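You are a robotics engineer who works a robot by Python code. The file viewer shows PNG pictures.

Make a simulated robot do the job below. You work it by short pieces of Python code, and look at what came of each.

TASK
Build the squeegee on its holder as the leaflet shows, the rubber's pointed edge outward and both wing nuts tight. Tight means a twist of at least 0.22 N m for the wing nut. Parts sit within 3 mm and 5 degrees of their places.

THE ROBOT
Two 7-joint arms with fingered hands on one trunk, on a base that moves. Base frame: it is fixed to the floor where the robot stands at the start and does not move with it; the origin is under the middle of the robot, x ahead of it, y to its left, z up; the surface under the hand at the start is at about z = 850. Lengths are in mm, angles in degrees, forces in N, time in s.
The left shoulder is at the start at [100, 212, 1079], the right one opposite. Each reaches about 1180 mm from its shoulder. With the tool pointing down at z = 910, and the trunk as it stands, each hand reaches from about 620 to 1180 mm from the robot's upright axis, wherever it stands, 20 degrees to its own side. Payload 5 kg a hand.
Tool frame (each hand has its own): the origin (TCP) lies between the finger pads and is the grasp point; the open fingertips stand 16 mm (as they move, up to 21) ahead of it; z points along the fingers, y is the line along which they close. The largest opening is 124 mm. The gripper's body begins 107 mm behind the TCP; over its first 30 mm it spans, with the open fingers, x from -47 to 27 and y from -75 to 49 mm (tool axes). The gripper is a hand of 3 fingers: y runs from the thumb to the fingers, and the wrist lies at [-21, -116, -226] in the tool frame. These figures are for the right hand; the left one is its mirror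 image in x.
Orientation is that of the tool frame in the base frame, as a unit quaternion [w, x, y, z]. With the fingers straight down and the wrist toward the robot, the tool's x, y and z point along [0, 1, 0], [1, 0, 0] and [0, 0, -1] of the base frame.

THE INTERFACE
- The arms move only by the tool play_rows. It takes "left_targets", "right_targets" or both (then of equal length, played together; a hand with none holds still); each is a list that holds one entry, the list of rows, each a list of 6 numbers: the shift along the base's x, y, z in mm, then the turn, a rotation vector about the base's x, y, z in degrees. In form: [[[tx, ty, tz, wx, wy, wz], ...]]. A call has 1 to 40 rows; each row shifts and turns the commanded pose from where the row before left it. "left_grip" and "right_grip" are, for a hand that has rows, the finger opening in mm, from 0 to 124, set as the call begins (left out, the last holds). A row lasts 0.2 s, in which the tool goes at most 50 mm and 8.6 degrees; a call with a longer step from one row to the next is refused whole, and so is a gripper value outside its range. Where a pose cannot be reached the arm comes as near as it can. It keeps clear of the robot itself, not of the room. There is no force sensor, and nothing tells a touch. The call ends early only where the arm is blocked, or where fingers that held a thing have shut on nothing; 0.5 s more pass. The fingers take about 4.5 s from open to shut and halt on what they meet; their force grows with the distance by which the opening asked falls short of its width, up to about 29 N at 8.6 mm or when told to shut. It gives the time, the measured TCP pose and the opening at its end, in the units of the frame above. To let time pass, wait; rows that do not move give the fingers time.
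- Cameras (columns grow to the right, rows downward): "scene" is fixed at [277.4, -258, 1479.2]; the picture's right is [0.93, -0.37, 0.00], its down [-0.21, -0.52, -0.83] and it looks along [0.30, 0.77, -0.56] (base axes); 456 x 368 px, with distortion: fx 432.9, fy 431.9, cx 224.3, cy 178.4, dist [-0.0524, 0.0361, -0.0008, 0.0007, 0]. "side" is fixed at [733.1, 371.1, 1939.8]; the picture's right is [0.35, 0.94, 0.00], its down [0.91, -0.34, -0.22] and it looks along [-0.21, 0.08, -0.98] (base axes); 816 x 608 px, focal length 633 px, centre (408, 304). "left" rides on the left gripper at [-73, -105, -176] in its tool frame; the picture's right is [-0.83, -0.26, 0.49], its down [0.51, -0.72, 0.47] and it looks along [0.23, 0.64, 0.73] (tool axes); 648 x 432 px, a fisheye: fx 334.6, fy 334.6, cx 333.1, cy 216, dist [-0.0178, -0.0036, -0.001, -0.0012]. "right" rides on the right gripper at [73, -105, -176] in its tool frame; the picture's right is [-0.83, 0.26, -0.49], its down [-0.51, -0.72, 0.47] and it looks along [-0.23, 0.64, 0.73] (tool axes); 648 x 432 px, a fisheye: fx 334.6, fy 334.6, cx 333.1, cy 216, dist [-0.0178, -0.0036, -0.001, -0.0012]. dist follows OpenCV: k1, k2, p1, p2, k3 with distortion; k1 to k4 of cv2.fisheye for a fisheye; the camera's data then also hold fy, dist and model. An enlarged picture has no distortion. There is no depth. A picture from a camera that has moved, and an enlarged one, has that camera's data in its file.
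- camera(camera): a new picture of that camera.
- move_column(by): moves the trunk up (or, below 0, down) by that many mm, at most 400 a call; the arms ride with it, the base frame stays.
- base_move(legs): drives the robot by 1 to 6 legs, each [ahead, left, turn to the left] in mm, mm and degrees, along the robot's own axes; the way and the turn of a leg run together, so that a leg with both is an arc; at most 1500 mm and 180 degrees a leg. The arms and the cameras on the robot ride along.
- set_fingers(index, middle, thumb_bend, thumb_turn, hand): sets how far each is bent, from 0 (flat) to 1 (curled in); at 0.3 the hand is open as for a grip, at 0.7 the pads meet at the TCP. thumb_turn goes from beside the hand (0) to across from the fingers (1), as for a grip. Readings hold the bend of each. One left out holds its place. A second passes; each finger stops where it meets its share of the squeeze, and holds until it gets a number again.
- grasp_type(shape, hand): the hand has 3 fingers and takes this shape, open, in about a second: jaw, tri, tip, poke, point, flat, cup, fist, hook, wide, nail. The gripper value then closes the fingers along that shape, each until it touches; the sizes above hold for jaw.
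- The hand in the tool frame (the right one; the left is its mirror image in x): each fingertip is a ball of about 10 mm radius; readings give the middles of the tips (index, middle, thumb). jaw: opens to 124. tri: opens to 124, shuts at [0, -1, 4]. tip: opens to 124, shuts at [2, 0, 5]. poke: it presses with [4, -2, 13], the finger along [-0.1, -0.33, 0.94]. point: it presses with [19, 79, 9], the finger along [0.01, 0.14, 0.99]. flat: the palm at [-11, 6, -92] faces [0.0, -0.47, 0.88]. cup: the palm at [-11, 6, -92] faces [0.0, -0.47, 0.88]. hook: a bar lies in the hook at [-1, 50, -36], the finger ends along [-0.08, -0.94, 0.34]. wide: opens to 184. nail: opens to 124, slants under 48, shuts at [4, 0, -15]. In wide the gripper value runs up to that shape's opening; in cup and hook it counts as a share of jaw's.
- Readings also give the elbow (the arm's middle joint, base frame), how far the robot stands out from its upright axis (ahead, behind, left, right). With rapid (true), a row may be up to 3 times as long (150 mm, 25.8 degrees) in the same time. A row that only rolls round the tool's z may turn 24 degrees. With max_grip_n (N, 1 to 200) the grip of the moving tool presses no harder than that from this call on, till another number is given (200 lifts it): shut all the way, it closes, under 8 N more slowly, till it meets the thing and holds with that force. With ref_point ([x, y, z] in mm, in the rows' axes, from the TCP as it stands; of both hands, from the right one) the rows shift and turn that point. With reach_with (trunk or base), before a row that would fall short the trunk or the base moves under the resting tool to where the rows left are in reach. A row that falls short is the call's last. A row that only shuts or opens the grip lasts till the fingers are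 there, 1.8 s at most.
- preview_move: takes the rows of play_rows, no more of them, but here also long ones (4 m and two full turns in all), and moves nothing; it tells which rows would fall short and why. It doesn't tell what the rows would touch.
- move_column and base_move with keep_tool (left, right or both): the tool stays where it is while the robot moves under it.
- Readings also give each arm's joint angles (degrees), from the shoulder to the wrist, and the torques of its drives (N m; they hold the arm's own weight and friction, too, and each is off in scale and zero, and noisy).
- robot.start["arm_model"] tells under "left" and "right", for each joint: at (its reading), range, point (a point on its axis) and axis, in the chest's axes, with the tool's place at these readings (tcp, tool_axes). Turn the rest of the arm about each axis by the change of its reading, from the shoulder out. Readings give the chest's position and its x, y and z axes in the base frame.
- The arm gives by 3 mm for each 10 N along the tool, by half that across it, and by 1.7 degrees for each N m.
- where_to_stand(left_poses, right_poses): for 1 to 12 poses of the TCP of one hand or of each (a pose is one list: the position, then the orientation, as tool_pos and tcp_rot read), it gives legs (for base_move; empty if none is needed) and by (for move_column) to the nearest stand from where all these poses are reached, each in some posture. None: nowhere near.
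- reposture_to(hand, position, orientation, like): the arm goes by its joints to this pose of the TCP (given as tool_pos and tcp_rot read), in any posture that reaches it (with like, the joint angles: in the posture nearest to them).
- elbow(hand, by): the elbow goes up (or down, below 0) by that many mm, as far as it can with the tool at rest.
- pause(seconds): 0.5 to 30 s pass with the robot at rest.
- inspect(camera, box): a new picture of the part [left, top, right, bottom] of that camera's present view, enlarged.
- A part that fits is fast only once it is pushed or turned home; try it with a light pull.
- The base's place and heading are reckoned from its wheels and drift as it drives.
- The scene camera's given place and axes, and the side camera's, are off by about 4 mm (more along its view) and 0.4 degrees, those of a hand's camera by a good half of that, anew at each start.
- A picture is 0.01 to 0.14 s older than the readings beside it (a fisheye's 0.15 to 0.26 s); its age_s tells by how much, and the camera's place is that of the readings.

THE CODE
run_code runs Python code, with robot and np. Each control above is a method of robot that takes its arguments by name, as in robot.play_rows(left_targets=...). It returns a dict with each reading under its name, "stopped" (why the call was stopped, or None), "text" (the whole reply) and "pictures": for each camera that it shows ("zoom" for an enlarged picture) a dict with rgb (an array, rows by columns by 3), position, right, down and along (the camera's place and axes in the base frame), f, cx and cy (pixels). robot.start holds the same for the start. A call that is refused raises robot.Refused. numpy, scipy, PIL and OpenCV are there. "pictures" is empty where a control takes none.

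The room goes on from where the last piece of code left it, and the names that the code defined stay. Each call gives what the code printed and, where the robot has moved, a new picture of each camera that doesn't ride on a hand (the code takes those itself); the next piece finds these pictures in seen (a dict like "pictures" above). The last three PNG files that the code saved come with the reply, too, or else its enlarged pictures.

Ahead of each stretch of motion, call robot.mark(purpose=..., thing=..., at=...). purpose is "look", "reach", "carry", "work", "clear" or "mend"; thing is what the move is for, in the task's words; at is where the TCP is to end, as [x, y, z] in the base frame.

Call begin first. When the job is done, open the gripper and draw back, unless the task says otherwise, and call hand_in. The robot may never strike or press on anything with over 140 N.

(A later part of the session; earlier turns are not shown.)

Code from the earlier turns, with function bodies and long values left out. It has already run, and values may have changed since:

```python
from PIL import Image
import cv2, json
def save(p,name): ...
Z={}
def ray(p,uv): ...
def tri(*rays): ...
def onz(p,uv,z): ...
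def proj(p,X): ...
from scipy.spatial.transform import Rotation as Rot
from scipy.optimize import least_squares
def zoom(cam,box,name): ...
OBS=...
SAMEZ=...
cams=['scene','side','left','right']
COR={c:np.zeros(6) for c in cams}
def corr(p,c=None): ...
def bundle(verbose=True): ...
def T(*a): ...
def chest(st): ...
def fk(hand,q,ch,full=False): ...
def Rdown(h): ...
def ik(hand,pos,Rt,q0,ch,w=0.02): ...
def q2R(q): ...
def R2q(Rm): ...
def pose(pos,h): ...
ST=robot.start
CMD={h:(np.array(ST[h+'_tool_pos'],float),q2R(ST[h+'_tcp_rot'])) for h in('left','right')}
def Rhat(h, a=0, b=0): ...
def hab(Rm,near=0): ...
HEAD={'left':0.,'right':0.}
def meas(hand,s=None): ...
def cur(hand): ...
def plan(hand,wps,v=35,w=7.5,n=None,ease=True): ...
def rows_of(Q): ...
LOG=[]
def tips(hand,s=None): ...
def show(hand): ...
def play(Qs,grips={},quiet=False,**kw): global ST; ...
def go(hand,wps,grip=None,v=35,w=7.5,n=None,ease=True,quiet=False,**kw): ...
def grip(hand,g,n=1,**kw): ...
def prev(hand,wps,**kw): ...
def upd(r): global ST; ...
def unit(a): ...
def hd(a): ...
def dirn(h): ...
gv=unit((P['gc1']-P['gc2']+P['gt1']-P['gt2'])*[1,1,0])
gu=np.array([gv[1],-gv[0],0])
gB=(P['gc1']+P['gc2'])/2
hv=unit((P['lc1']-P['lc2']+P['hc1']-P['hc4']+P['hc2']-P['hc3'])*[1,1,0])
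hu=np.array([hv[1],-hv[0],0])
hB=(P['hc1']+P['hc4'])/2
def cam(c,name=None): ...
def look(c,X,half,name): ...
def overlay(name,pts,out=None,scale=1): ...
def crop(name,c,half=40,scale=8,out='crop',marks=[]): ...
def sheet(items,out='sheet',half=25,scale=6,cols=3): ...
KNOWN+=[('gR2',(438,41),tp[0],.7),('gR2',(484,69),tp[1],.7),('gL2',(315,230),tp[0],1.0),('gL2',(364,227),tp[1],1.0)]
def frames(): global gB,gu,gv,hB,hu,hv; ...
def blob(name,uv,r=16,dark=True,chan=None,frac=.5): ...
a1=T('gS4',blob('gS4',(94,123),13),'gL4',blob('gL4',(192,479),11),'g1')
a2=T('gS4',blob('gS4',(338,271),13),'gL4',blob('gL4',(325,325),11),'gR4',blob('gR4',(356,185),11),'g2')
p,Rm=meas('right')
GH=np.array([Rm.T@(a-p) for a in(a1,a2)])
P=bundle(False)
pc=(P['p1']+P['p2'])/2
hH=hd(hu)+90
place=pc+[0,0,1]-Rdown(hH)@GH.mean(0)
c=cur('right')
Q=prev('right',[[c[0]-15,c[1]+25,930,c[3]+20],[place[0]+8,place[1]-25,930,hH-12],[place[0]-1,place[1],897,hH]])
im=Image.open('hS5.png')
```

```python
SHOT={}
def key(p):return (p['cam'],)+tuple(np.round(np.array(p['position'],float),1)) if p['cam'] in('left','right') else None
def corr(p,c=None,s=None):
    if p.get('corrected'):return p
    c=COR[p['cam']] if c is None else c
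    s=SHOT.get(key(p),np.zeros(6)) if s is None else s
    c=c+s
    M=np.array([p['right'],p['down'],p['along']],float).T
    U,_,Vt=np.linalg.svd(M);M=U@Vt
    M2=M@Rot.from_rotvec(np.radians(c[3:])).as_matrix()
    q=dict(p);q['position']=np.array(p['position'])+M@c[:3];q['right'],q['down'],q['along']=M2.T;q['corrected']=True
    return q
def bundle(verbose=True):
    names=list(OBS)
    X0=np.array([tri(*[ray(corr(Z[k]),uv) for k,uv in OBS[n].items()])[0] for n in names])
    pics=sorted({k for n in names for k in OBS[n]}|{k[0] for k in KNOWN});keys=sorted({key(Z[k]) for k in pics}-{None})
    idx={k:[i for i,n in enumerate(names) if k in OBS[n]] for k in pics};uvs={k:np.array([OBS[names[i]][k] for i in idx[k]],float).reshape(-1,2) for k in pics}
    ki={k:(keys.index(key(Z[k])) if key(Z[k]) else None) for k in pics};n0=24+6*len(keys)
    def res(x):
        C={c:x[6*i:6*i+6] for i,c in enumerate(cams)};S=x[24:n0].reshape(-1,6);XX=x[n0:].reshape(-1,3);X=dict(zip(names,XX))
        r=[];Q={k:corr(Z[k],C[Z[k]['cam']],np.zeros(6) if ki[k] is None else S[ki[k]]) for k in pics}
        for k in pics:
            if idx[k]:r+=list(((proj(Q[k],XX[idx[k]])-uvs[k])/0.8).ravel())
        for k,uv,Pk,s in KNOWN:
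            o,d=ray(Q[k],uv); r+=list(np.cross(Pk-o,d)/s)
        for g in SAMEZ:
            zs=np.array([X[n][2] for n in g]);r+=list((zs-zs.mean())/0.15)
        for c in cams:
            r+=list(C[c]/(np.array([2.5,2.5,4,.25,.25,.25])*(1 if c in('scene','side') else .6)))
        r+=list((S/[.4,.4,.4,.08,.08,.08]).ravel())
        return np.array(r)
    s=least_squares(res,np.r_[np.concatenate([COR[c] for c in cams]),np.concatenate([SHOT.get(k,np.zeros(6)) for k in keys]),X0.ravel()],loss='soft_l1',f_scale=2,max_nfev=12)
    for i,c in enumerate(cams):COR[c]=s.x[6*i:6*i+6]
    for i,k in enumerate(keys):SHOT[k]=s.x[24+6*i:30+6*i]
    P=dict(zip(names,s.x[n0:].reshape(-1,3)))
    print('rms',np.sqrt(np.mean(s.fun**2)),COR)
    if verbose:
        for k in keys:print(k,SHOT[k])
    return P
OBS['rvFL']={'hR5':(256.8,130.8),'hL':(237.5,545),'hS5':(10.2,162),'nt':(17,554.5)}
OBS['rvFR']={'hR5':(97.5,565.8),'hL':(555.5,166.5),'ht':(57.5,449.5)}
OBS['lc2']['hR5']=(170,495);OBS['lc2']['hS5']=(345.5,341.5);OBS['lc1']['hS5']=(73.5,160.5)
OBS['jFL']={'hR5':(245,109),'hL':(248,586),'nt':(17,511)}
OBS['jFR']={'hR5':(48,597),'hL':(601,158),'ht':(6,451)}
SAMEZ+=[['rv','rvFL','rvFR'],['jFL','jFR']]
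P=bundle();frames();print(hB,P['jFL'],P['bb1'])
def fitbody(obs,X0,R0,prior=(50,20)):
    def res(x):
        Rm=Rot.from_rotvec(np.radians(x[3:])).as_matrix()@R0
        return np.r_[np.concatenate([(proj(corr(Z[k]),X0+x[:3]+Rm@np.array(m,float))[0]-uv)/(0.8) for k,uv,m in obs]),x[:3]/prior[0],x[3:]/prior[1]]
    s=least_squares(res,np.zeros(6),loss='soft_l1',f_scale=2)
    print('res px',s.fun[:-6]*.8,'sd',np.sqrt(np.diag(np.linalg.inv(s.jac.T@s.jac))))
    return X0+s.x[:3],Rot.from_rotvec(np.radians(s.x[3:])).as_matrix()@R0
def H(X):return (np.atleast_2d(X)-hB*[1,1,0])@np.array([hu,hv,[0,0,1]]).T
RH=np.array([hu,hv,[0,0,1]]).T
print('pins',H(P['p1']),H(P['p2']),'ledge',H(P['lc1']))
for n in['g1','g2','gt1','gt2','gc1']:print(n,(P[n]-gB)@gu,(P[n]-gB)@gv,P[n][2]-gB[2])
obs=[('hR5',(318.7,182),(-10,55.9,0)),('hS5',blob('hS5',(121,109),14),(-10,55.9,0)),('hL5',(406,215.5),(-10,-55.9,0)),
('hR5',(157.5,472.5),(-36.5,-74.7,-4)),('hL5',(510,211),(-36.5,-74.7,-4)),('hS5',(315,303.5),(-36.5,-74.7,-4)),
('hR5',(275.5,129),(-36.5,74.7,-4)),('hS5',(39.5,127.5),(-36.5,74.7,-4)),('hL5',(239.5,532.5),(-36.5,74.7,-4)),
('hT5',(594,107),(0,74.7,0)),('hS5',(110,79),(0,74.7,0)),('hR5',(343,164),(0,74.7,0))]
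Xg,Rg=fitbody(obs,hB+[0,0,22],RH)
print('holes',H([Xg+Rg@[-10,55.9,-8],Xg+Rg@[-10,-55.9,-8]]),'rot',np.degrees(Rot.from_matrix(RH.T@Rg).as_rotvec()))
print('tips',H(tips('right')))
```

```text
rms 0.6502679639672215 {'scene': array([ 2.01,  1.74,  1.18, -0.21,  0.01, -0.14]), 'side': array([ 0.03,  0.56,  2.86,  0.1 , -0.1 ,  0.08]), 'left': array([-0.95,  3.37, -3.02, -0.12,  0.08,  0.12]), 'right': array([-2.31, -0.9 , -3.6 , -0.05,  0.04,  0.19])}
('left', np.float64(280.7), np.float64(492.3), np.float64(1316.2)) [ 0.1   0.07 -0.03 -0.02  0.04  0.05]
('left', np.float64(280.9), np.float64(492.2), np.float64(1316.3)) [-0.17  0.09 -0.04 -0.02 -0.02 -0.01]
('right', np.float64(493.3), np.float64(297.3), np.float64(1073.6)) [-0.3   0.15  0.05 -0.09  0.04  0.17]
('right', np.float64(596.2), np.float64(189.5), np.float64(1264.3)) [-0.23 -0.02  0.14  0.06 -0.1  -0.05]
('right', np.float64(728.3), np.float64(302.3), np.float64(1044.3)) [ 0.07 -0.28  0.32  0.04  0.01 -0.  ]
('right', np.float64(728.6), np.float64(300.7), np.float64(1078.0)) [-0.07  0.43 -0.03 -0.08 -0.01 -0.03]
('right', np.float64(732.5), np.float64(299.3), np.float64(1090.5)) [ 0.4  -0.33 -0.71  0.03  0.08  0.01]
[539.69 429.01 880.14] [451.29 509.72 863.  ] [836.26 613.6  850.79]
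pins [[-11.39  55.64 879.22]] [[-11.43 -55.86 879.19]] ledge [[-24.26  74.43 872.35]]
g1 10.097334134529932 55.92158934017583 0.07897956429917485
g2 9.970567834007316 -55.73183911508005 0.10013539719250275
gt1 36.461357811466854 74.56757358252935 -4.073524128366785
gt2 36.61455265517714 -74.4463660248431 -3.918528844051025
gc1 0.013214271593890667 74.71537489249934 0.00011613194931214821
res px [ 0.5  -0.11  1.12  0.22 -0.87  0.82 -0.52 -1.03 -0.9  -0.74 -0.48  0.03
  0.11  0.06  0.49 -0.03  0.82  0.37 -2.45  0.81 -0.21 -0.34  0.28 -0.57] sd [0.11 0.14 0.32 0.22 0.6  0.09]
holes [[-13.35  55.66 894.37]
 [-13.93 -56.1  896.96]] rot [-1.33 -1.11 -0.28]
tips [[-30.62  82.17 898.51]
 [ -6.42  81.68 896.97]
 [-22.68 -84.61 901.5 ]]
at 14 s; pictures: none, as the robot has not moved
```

```python
def cmd_for(hand,Xb,Rb,Xd,Rd):
    # command that takes the held body from (Xb,Rb) to (Xd,Rd)
    p,Rm=meas(hand);D=Rd@Rb.T;p2=Xd+D@(p-Xb)
    return np.r_[CMD[hand][0]+p2-p,hab(D@CMD[hand][1],HEAD[hand])]
def W(u,v,z):return hB*[1,1,0]+RH@np.array([u,v,z],float)
Rg2=RH@Rot.from_rotvec(np.radians([-1.33,-0.7,-0.28])).as_matrix()
c=cmd_for('right',Xg,Rg2,W(-1.4,-0.1,879.2+8+2.5),RH);print(c)
go('right',[c],v=10)
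def shots(n,X):
    look('right',X,150,'hR%d'%n);look('left',X,70,'hL%d'%n);look('side',X,68,'hT%d'%n);look('scene',X-hu*12,40,'hS%d'%n)
shots(6,hB+[0,0,8])
p0,R0=meas('right',LOG[-2]);p1_,R1_=meas('right');Xp=p1_+R1_@R0.T@(Xg-p0);Rp=R1_@R0.T@Rg
it=[(k[:-1]+'6',proj(corr(Z[k[:-1]+'6']),Xp+Rp@np.array(m))[0]) for k,uv,m in obs];print(it)
sheet(it,cols=4,half=16,scale=8)
print('pred holes',H([Xp+Rp@[-10,55.9,-8],Xp+Rp@[-10,-55.9,-8]]))
```

```text
[520.08 423.36 883.09 113.8   -1.33   0.7 ]
right t 14.9 meas [521.3 422.8 882.9] [113.64  -1.33   0.77] cmd [520.08 423.36 883.09 113.8   -1.33   0.7 ] gap 142.2 stopped None
  tips [[9.1, 81.0, -1.6], [-15.8, 80.5, -0.1], [0.2, -84.5, -5.3]] bend [0.27, 0.26, 0.0, 0.99]
  q [126.1, -6.8, -86.3, 85.2, 105.7, -58.6, -25.7] tau [44.72, -2.95, 19.19, -3.07, 0.72, 1.45, -0.79] elbow [571.8, -119.2, 1074.8] chest [84.1, 0.2, 1091.2]
[('hR6', array([301.89, 179.02])), ('hS6', array([128.18, 117.38])), ('hL6', array([403.53, 233.2 ])), ('hR6', array([137.1 , 464.43])), ('hL6', array([504.64, 228.52])), ('hS6', array([317.71, 317.4 ])), ('hR6', array([258.87, 126.51])), ('hS6', array([ 45.98, 133.92])), ('hL6', array([240.43, 538.8 ])), ('hT6', array([599.02, 119.99])), ('hS6', array([115.49,  86.16])), ('hR6', array([326.09, 161.04]))]
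pred holes [[-10.72  56.22 881.61]
 [-11.54 -55.58 881.87]]
at 15 s; pictures: scene, side, hT6.png, hS6.png, sheet.png
```

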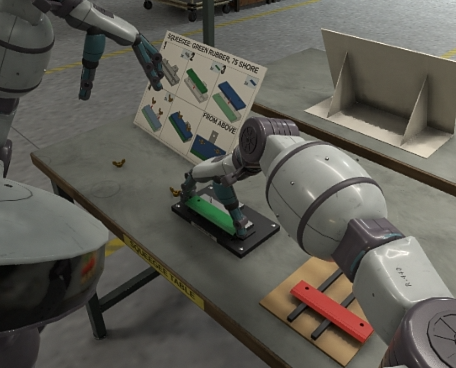

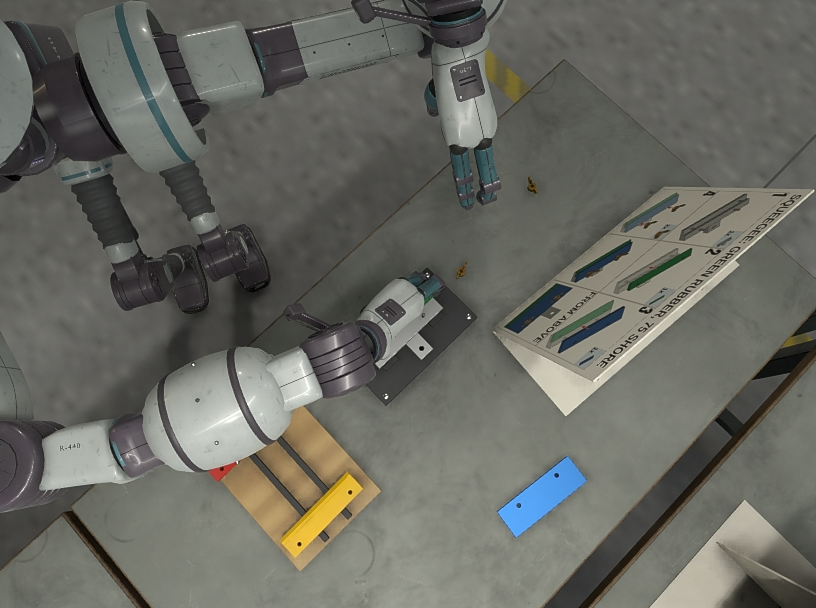

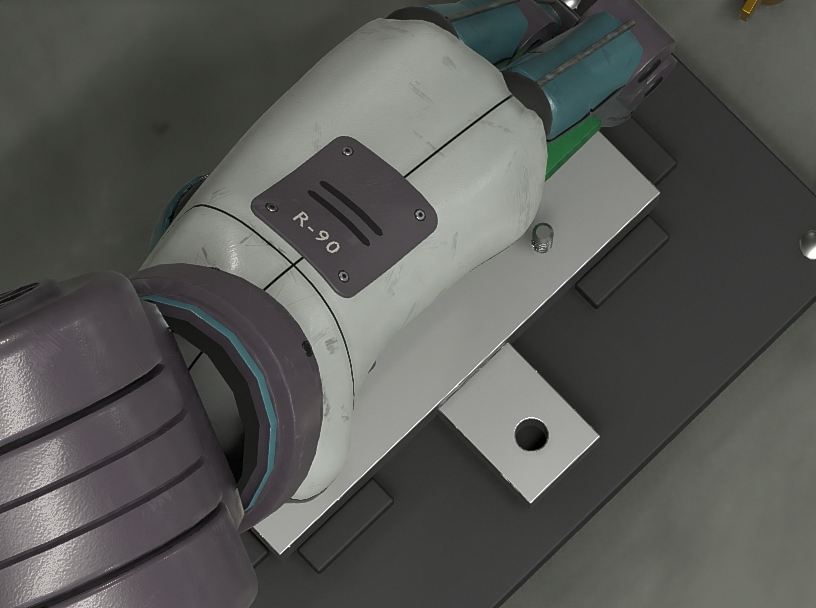

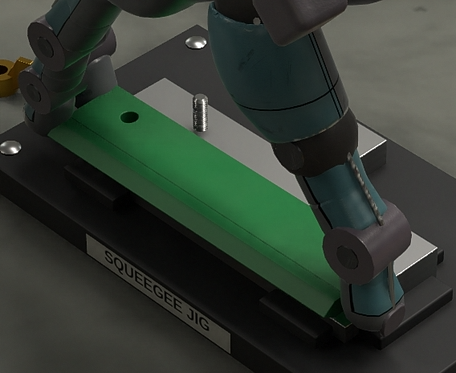

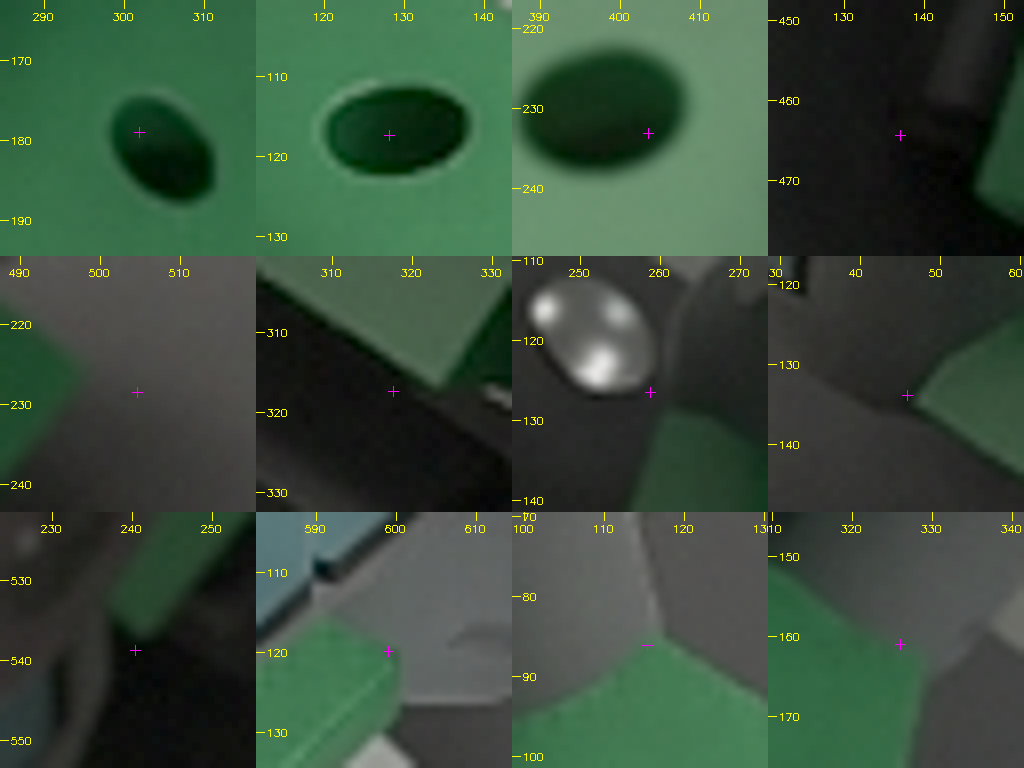

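```python
def register(name,pairs):
    p=Z[name]
    def res(s):return np.r_[((proj(corr(p,None,s),[P[n] for n,uv in pairs])-np.array([uv for n,uv in pairs]))/.8).ravel(),s/[.4,.4,.4,.08,.08,.08]]
    s=least_squares(res,np.zeros(6));SHOT[key(p)]=s.x;print(name,'shot',s.x,'res',s.fun[:-6]*.8)
it=[('hR6',proj(corr(Z['hR6']),P[n])[0]) for n in['rvFL','rvFR','jFL','jFR']]+[('hL6',proj(corr(Z['hL6']),P[n])[0]) for n in['rvFL','rvFR','rv','jFR']]+[('hS6',proj(corr(Z['hS6']),P[n])[0]) for n in['s1','hc3']]+[('hT6',proj(corr(Z['hT6']),P[n])[0]) for n in['s1','hc1']]
print(it);sheet(it,cols=4,half=18,scale=7)
uv6=[(304.8,181.2),(129.2,116.8),(397.7,230.4),(146.3,471.5),(498,225),(323.7,317),(261,128),(46.5,134.5),(241,538),(599.5,120),(116.7,84.3),(329.5,163.5)]
obs6=[(k[:-1]+'6',u,m) for (k,_,m),u in zip(obs,uv6)]
Xg,Rg=fitbody(obs6,hB+[0,0,10],RH)
print('holes',H([Xg+Rg@[-10,55.9,-8],Xg+Rg@[-10,-55.9,-8]]),'rot',np.degrees(Rot.from_matrix(RH.T@Rg).as_rotvec()))
print('tips',H(tips('right')))
```

```text
[('hR6', array([249.9 , 116.72])), ('hR6', array([ 83.87, 563.19])), ('hR6', array([234.58,  95.75])), ('hR6', array([ 29.44, 597.44])), ('hL6', array([212.01, 607.38])), ('hL6', array([545.91, 208.95])), ('hL6', array([ 15.29, 467.79])), ('hL6', array([592.42, 201.25])), ('hS6', array([199.23,  97.42])), ('hS6', array([437.01, 248.52])), ('hT6', array([542.82, 231.36])), ('hT6', array([597.77, 130.63]))]
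res px [-1.26 -1.35  0.75 -0.65 -0.19  0.09 -1.91 -0.46 -0.28  0.45  1.25 -1.
 -1.67  0.13  1.59 -0.2  -0.55 -1.23  0.49  0.65 -0.38  0.22 -1.95 -2.57] sd [0.12 0.13 0.34 0.27 0.66 0.1 ]
holes [[ -9.81  56.03 881.94]
 [ -8.74 -55.76 881.65]] rot [ 0.16 -1.58  0.55]
tips [[-28.57  82.57 886.51]
 [ -3.7   82.16 884.66]
 [-19.31 -82.95 886.24]]
at 15 s; pictures: sheet.png
```

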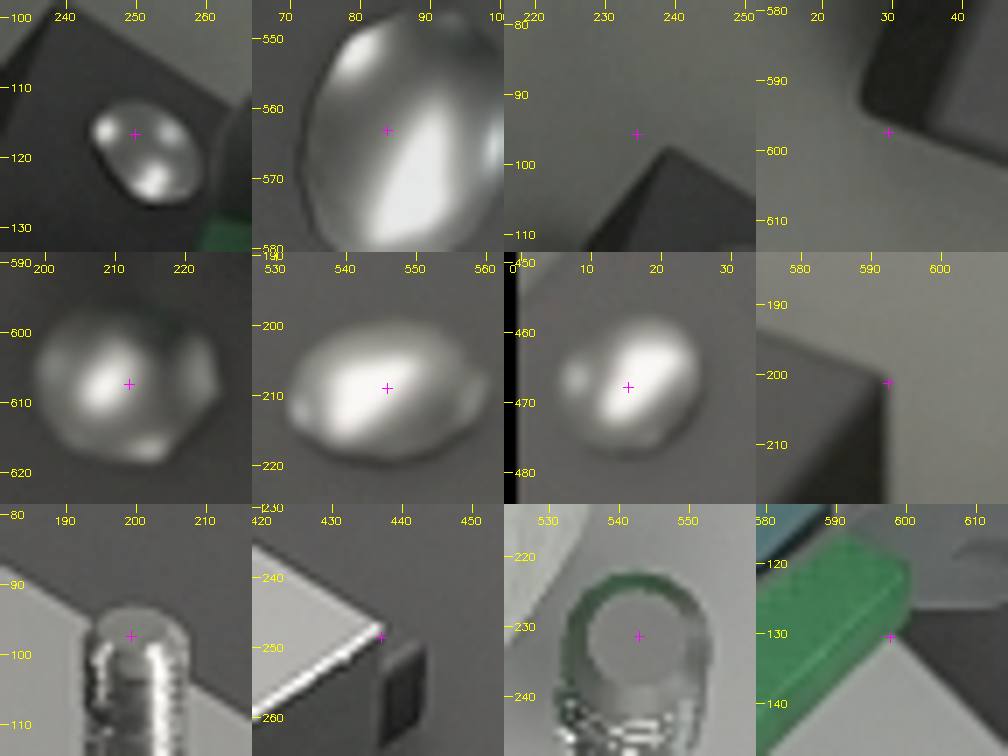

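```python
def register(name,pairs):
    p=Z[name]
    def res(s):return np.r_[((proj(corr(p,None,s),[P[n] for n,uv in pairs])-np.array([uv for n,uv in pairs]))/.8).ravel(),s/[.7,.7,.7,.13,.13,.13]]
    s=least_squares(res,np.zeros(6));SHOT[key(p)]=s.x;print(name,'shot',s.x,'res',s.fun[:-6]*.8)
register('hR6',[('rvFL',(251.5,119.4)),('rvFR',(87.5,564.3)),('jFL',(239,97.5)),('jFR',(35,597))])
Xg,Rg=fitbody(obs6,hB+[0,0,10],RH)
print('holes',H([Xg+Rg@[-10,55.9,-8],Xg+Rg@[-10,-55.9,-8]]),'rot',np.degrees(Rot.from_matrix(RH.T@Rg).as_rotvec()))
Xg_,Rg_=fitbody([o for o in obs6 if o[0]!='hR6'],hB+[0,0,10],RH)
print('holes',H([Xg_+Rg_@[-10,55.9,-8],Xg_+Rg_@[-10,-55.9,-8]]),'rot',np.degrees(Rot.from_matrix(RH.T@Rg_).as_rotvec()))
```

```text
hR6 shot [-0.71 -0.52 -0.8   0.08 -0.15 -0.04] res [ 1.18 -0.8   0.73 -0.57 -1.61  0.16 -0.75  0.69]
res px [ 0.81  0.17  0.01 -0.12  0.71  0.75  1.04 -0.12  0.73  0.91  0.37 -0.56
  0.67  1.5   0.75 -0.01  0.22 -0.66 -0.31 -0.2  -1.1   0.85 -0.03 -0.96] sd [0.11 0.13 0.34 0.25 0.67 0.09]
holes [[-10.23  56.08 881.85]
 [ -9.17 -55.72 881.5 ]] rot [ 0.18 -1.2   0.54]
res px [ 0.12 -0.43  0.35  0.34  0.31  0.82  0.57 -0.81  1.02  0.26 -0.05 -0.56
  0.04 -0.18 -0.99  0.4 ] sd [0.13 0.13 0.37 0.29 0.76 0.11]
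holes [[-10.04  56.1  881.93]
 [ -9.   -55.69 881.77]] rot [ 0.09 -1.81  0.53]
at 15 s; pictures: none, as the robot has not moved
```

```python
Rg2=RH@Rot.from_rotvec(np.radians([0.1,-0.6,0.45])).as_matrix()
c=cmd_for('right',Xg,Rg2,W(-1.4,-0.1,879.2+8+1.0),RH);print(c)
go('right',[c],v=10)
shots(7,hB+[0,0,8])
def feat(name,mode):
    im=np.asarray(Z[name]['rgb']).astype(np.float32)
    if mode=='g':return im[...,1]-(im[...,0]+im[...,2])/2
    if mode=='b':return im[...,2]-im[...,0]
    return im.mean(2)
def track(a,uv,b,uv2,mode='i',r=13,s=14):
    A=feat(a,mode);B=feat(b,mode)
    t=cv2.getRectSubPix(A,(2*r+1,2*r+1),(float(uv[0]),float(uv[1])));w=cv2.getRectSubPix(B,(2*(r+s)+1,)*2,(float(uv2[0]),float(uv2[1])))
    m=cv2.matchTemplate(w,t,cv2.TM_CCOEFF_NORMED);m=cv2.resize(m,None,fx=8,fy=8,interpolation=cv2.INTER_CUBIC)
    _,mx,_,l=cv2.minMaxLoc(m)
    if mx<.85:print('weak',a,uv,mx)
    return np.array(uv2)+(np.array(l)+.5)/8-.5-s
def retrack(obs,n,X,Rm,mode):
    out=[]
    for k,uv,m in obs:
        k2=k[:2]+str(n);out.append((k2,track(k,uv,k2,proj(corr(Z[k2]),X+Rm@np.array(m))[0],mode),m))
    return out
def rereg(a,pairs,b,r=18):
    new=[(n,track(a,uv,b,proj(corr(Z[b]),P[n])[0],'i',r)) for n,uv in pairs];register(b,new);return new
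def carried(hand,X,Rm,s0):
    p0,R0=meas(hand,s0);p1,R1=meas(hand);return p1+R1@R0.T@(X-p0),R1@R0.T@Rm
reg6=[('rvFL',(251.5,119.4)),('rvFR',(87.5,564.3)),('jFL',(239,97.5)),('jFR',(35,597))]
rereg('hR6',reg6,'hR7')
Xp,Rp=carried('right',Xg,Rg,LOG[-2])
obs7=retrack(obs6,7,Xp,Rp,'g')
Xg,Rg=fitbody(obs7,Xp,Rp)
print('holes',H([Xg+Rg@[-10,55.9,-8],Xg+Rg@[-10,-55.9,-8]]),'rot',np.degrees(Rot.from_matrix(RH.T@Rg).as_rotvec()))
```

```text
[518.7  422.53 881.61 113.34  -1.23   1.3 ]
right t 15.4 meas [518.2 422.9 882.4] [113.64  -1.36   1.47] cmd [518.7  422.53 881.61 113.34  -1.23   1.3 ] gap 142.3 stopped None
  tips [[9.1, 81.0, -1.6], [-15.8, 80.5, -0.1], [0.2, -84.5, -5.3]] bend [0.27, 0.26, 0.0, 0.99]
  q [125.9, -6.8, -86.3, 85.1, 106.0, -59.0, -25.6] tau [42.85, -2.23, 19.71, -3.42, 0.72, 1.09, -0.86] elbow [569.8, -121.4, 1077.3] chest [84.1, 0.2, 1091.2]
hR7 shot [ 0.37 -0.26  0.61  0.07 -0.09 -0.19] res [ 0.9  -0.49  0.97 -0.67 -2.05  0.54 -0.21  0.52]
res px [ 0.09 -1.07  0.78 -0.1   0.48  0.39 -0.03 -0.32  0.47  0.67  1.39 -0.66
 -0.29  0.46  1.33 -0.26  0.05 -0.37  0.43  0.21 -0.46  0.71 -0.69 -2.42] sd [0.11 0.12 0.33 0.26 0.64 0.09]
holes [[-11.83  56.69 880.35]
 [-10.65 -55.11 880.07]] rot [ 0.15 -1.55  0.6 ]
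at 15 s; pictures: scene, side, hL7.png, hT7.png, hS7.png
```

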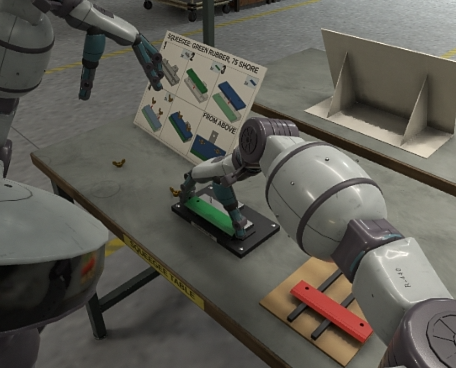

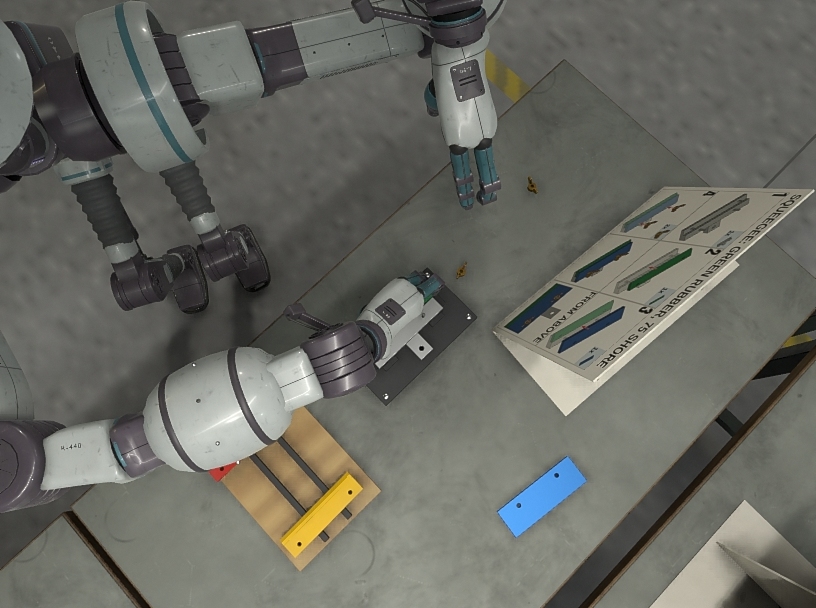

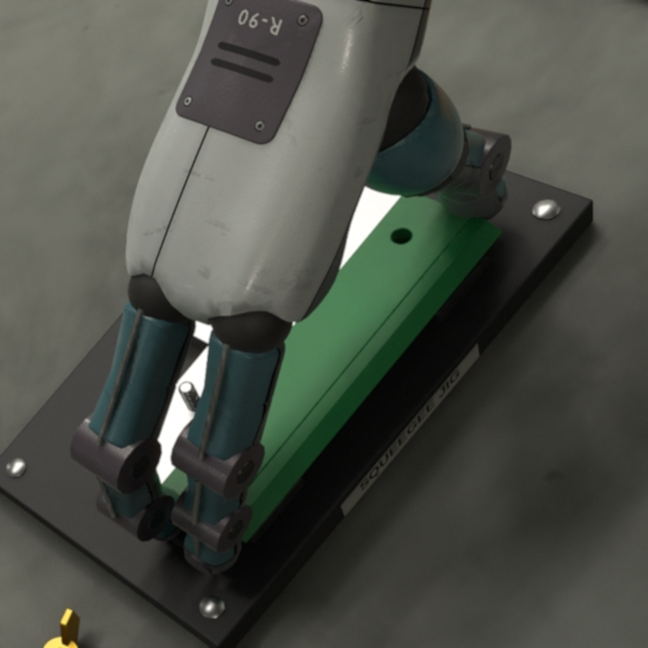

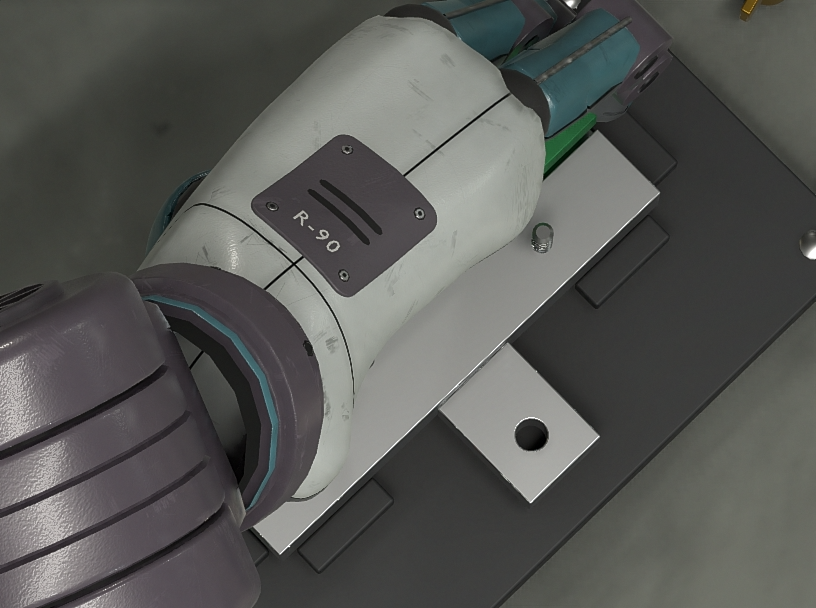

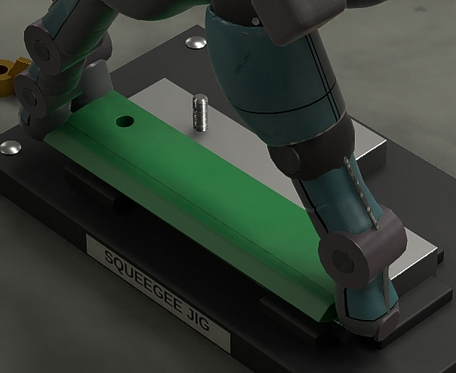

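```python
c=cur('right');d=-hv*0.8-hu*0.15
s0=ST
go('right',[c+np.r_[d[:2],-0.5,-0.45,0,0],c+np.r_[d[:2],-5.5,-0.45,0,0]],v=2,w=1,ease=False)
shots(8,hB+[0,0,8])
rereg('hR6',reg6,'hR8')
Xp,Rp=carried('right',Xg,Rg,s0)
obs8=retrack(obs6,8,Xp,Rp,'g')
Xg,Rg=fitbody(obs8,Xp,Rp)
print('holes',H([Xg+Rg@[-10,55.9,-8],Xg+Rg@[-10,-55.9,-8]]),'rot',np.degrees(Rot.from_matrix(RH.T@Rg).as_rotvec()));print(H(tips('right')))
```

```text
right t 16.1 meas [518.6 420.6 879.2] [113.19  -1.45   1.34] cmd [518.88 421.74 876.11 112.89  -1.23   1.3 ] gap 142.2 stopped None
  tips [[9.1, 81.0, -1.6], [-15.8, 80.5, -0.1], [0.2, -84.5, -5.3]] bend [0.27, 0.26, 0.0, 0.99]
  q [126.2, -6.6, -87.1, 85.5, 106.1, -57.8, -25.2] tau [41.79, -4.19, 18.58, -3.02, 0.79, 0.92, -0.87] elbow [572.4, -124.0, 1079.0] chest [85.2, -0.7, 1092.8]
hR8 shot [-0.15 -0.79  0.29  0.12 -0.1  -0.09] res [ 1.47 -0.56  0.69 -0.83 -2.14  0.37 -0.38  0.61]
res px [ 0.25  0.61  0.1  -0.48  0.94  1.04  0.4   0.4   0.61  0.61  0.54 -0.99
  0.65  1.24  0.92 -0.14 -0.32 -0.1  -0.16 -0.86 -0.99  0.12 -0.75 -0.11] sd [0.11 0.13 0.34 0.25 0.67 0.09]
holes [[-12.4   55.72 877.56]
 [-12.59 -56.08 877.59]] rot [-0.02 -1.86 -0.1 ]
[[-31.26  81.69 883.06]
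 [ -6.41  81.09 880.96]
 [-23.29 -83.9  882.37]]
at 16 s; pictures: scene, side, hL8.png, hT8.png, hS8.png
```

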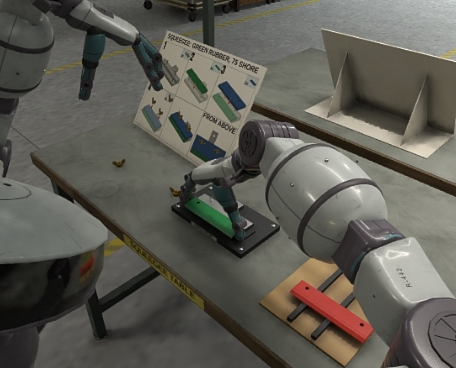

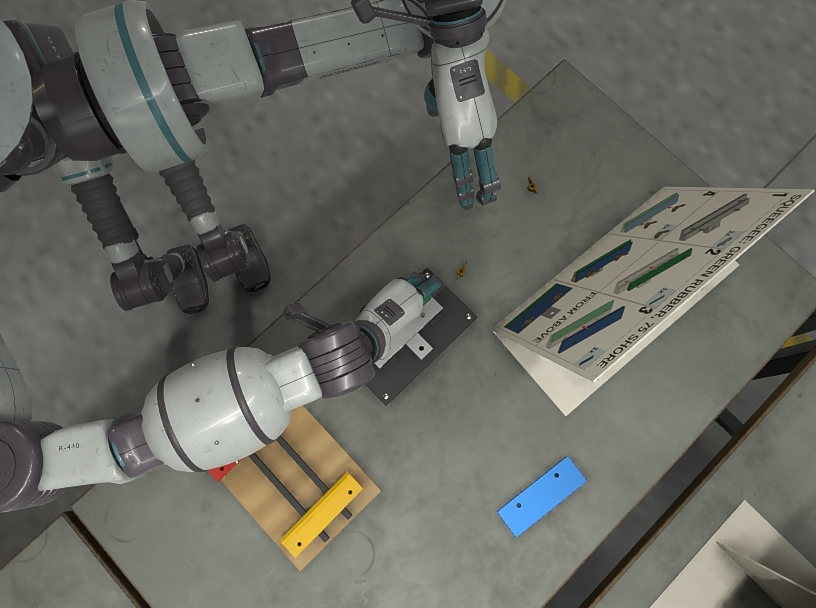

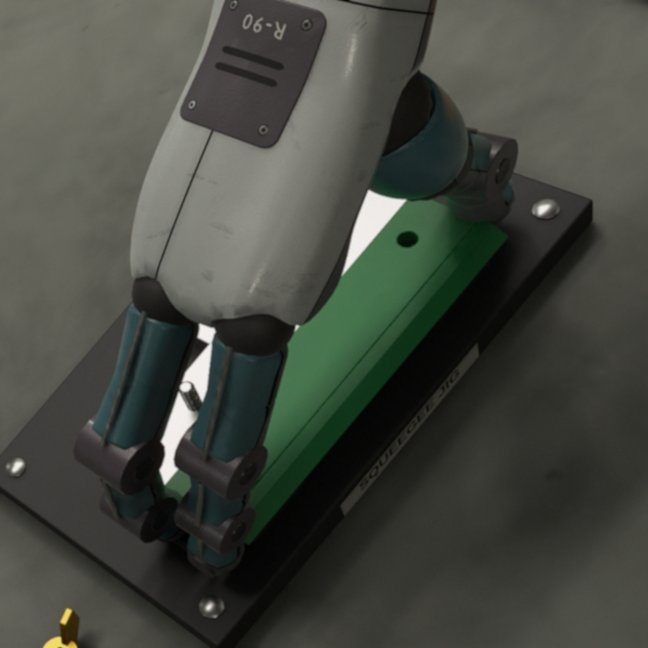

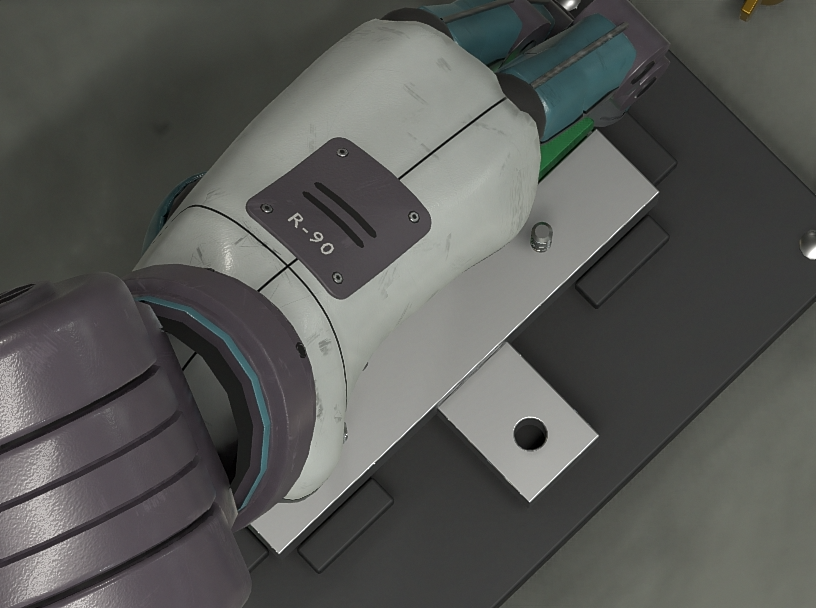

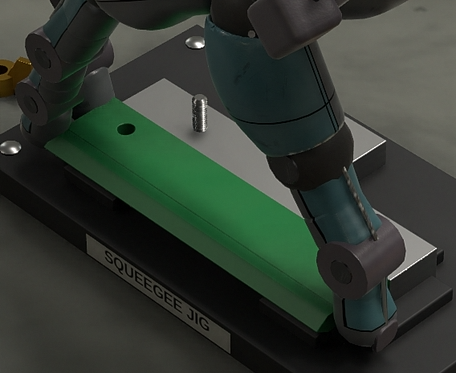

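```python
c=cur('right');d=hu*0.9
s0=ST
robot.mark(purpose='work',thing='green rubber',at=(c[:3]+np.r_[d[:2],-2.5]).tolist())
go('right',[c+np.r_[d[:2],-0.3,0,0,0],c+np.r_[d[:2],-2.5,0,0,0]],v=1.5,w=1,ease=False)
shots(9,hB+[0,0,8])
rereg('hR6',reg6,'hR9')
Xp,Rp=carried('right',Xg,Rg,s0)
obs9=retrack(obs6,9,Xp,Rp,'g')
Xg,Rg=fitbody(obs9,Xp,Rp)
print('holes',H([Xg+Rg@[-10,55.9,-8],Xg+Rg@[-10,-55.9,-8]]),'rot',np.degrees(Rot.from_matrix(RH.T@Rg).as_rotvec()));print(H(tips('right')))
def holder_shift(n):
    out=[]
    for k in['hh','hc2']:
        uv=track('ht',OBS[k]['ht'],n,proj(corr(Z[n]),P[k])[0],'i',22);out.append(H(onz(corr(Z[n]),uv,P[k][2]))[0]-H(onz(corr(Z['ht']),OBS[k]['ht'],P[k][2]))[0])
    return np.array(out)
for n in(7,8,9):print(holder_shift('hT%d'%n))
```

```text
right t 17.0 meas [518.9 422.3 876.6] [113.29  -2.12   1.2 ] cmd [519.71 422.1  873.61 112.89  -1.23   1.3 ] gap 143.1 stopped None
  tips [[9.1, 81.0, -1.6], [-15.8, 80.5, -0.1], [1.9, -85.0, -5.0]] bend [0.27, 0.26, 0.0, 0.99]
  q [125.6, -6.4, -87.0, 85.5, 105.9, -57.3, -25.7] tau [40.09, -5.43, 16.82, -3.24, 0.11, 0.83, -0.87] elbow [573.5, -121.4, 1075.1] chest [83.1, -1.3, 1092.6]
hR9 shot [-0.19 -0.42 -0.    0.08 -0.13 -0.12] res [ 1.24 -0.62  0.65 -0.6  -2.1   0.34 -0.27  0.57]
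res px [ 0.86 -0.07 -0.08  0.82  0.65 -0.43  0.95 -0.22  0.06  0.47 -0.26  0.34
  1.07  0.84  0.57  0.15 -0.45 -1.69 -0.12 -0.74 -1.01  1.83  0.   -1.19] sd [0.11 0.12 0.36 0.27 0.7  0.09]
holes [[-12.18  56.29 876.19]
 [-12.37 -55.5  874.24]] rot [ 1.   -1.13 -0.11]
[[-30.47  83.06 881.39]
 [ -5.61  82.53 879.35]
 [-23.9  -82.97 878.49]]
[[-0.05 -0.03  0.  ]
 [ 0.02 -0.05  0.  ]]
[[-0.37 -0.1   0.  ]
 [-0.31 -0.18  0.  ]]
[[-0.42 -0.06  0.  ]
 [-0.36 -0.02  0.  ]]
at 17 s; pictures: scene, side, hL9.png, hT9.png, hS9.png
```

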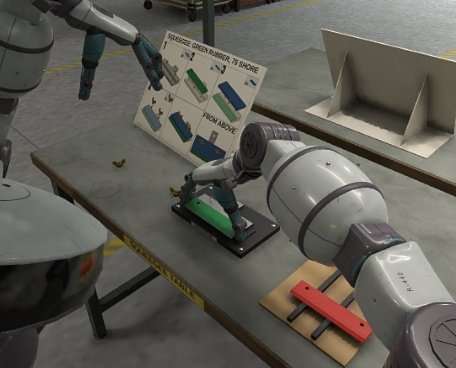

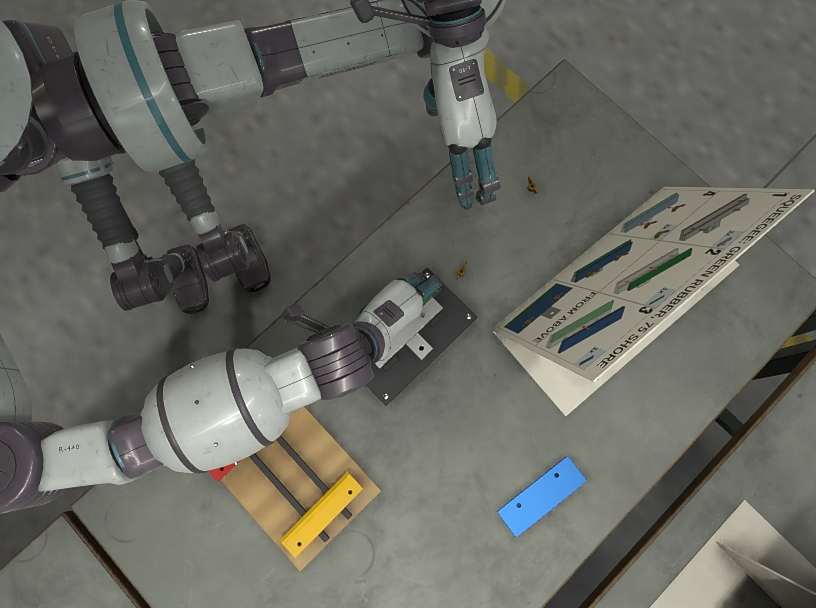

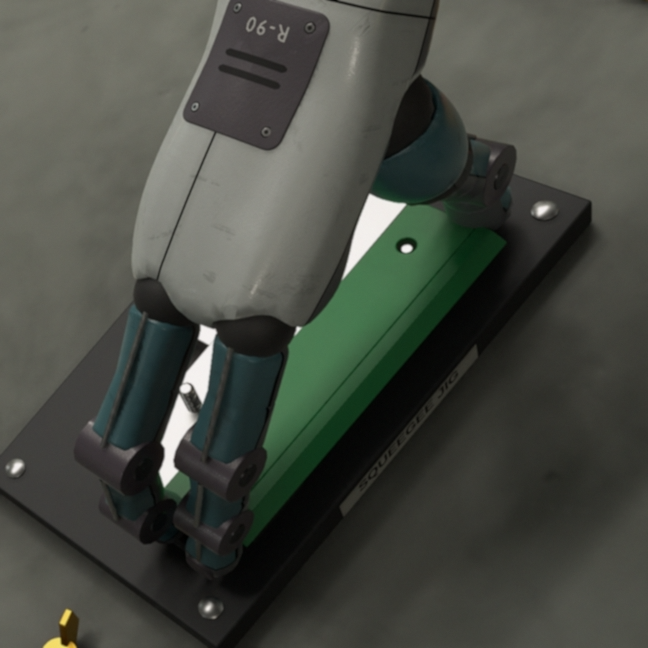

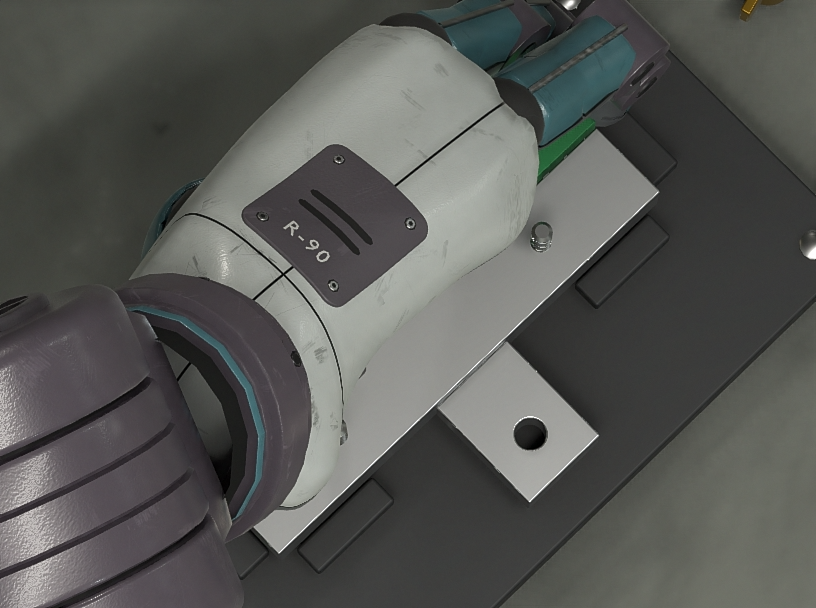

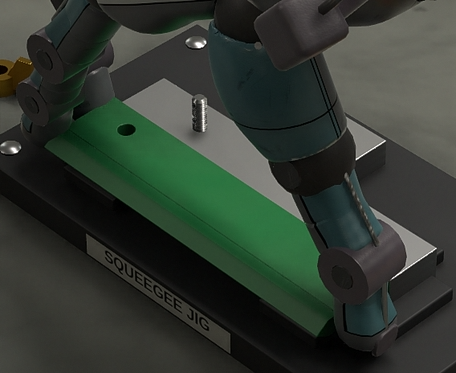

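```python
c=cur('right')
robot.mark(purpose='clear',thing='green rubber',at=(c[:3]+[0,0,50]).tolist())
Q=np.array([c+np.r_[0,0,dz,0,0,0] for dz in(0,1.5,2.5,3,4,12,28,42,50)])
play({'right':Q},{'right':162})
shots(10,hB+[0,0,8])
```

```text
right t 19.1 meas [519.9 422.8 925.5] [113.3   -1.33   1.36] cmd [519.71 422.1  923.61 112.89  -1.23   1.3 ] gap 162.9 stopped None
  tips [[9.5, 89.2, -8.9], [-16.4, 91.0, -7.4], [-1.3, -92.0, -9.2]] bend [0.22, 0.22, 0.0, 1.0]
  q [130.3, -6.8, -85.8, 84.7, 110.0, -59.2, -25.0] tau [42.66, -1.54, 19.18, -5.24, 0.8, 1.26, -0.93] elbow [574.0, -116.6, 1113.0] chest [84.1, 0.7, 1091.5]
at 19 s; pictures: scene, side, hL10.png, hT10.png, hS10.png
```

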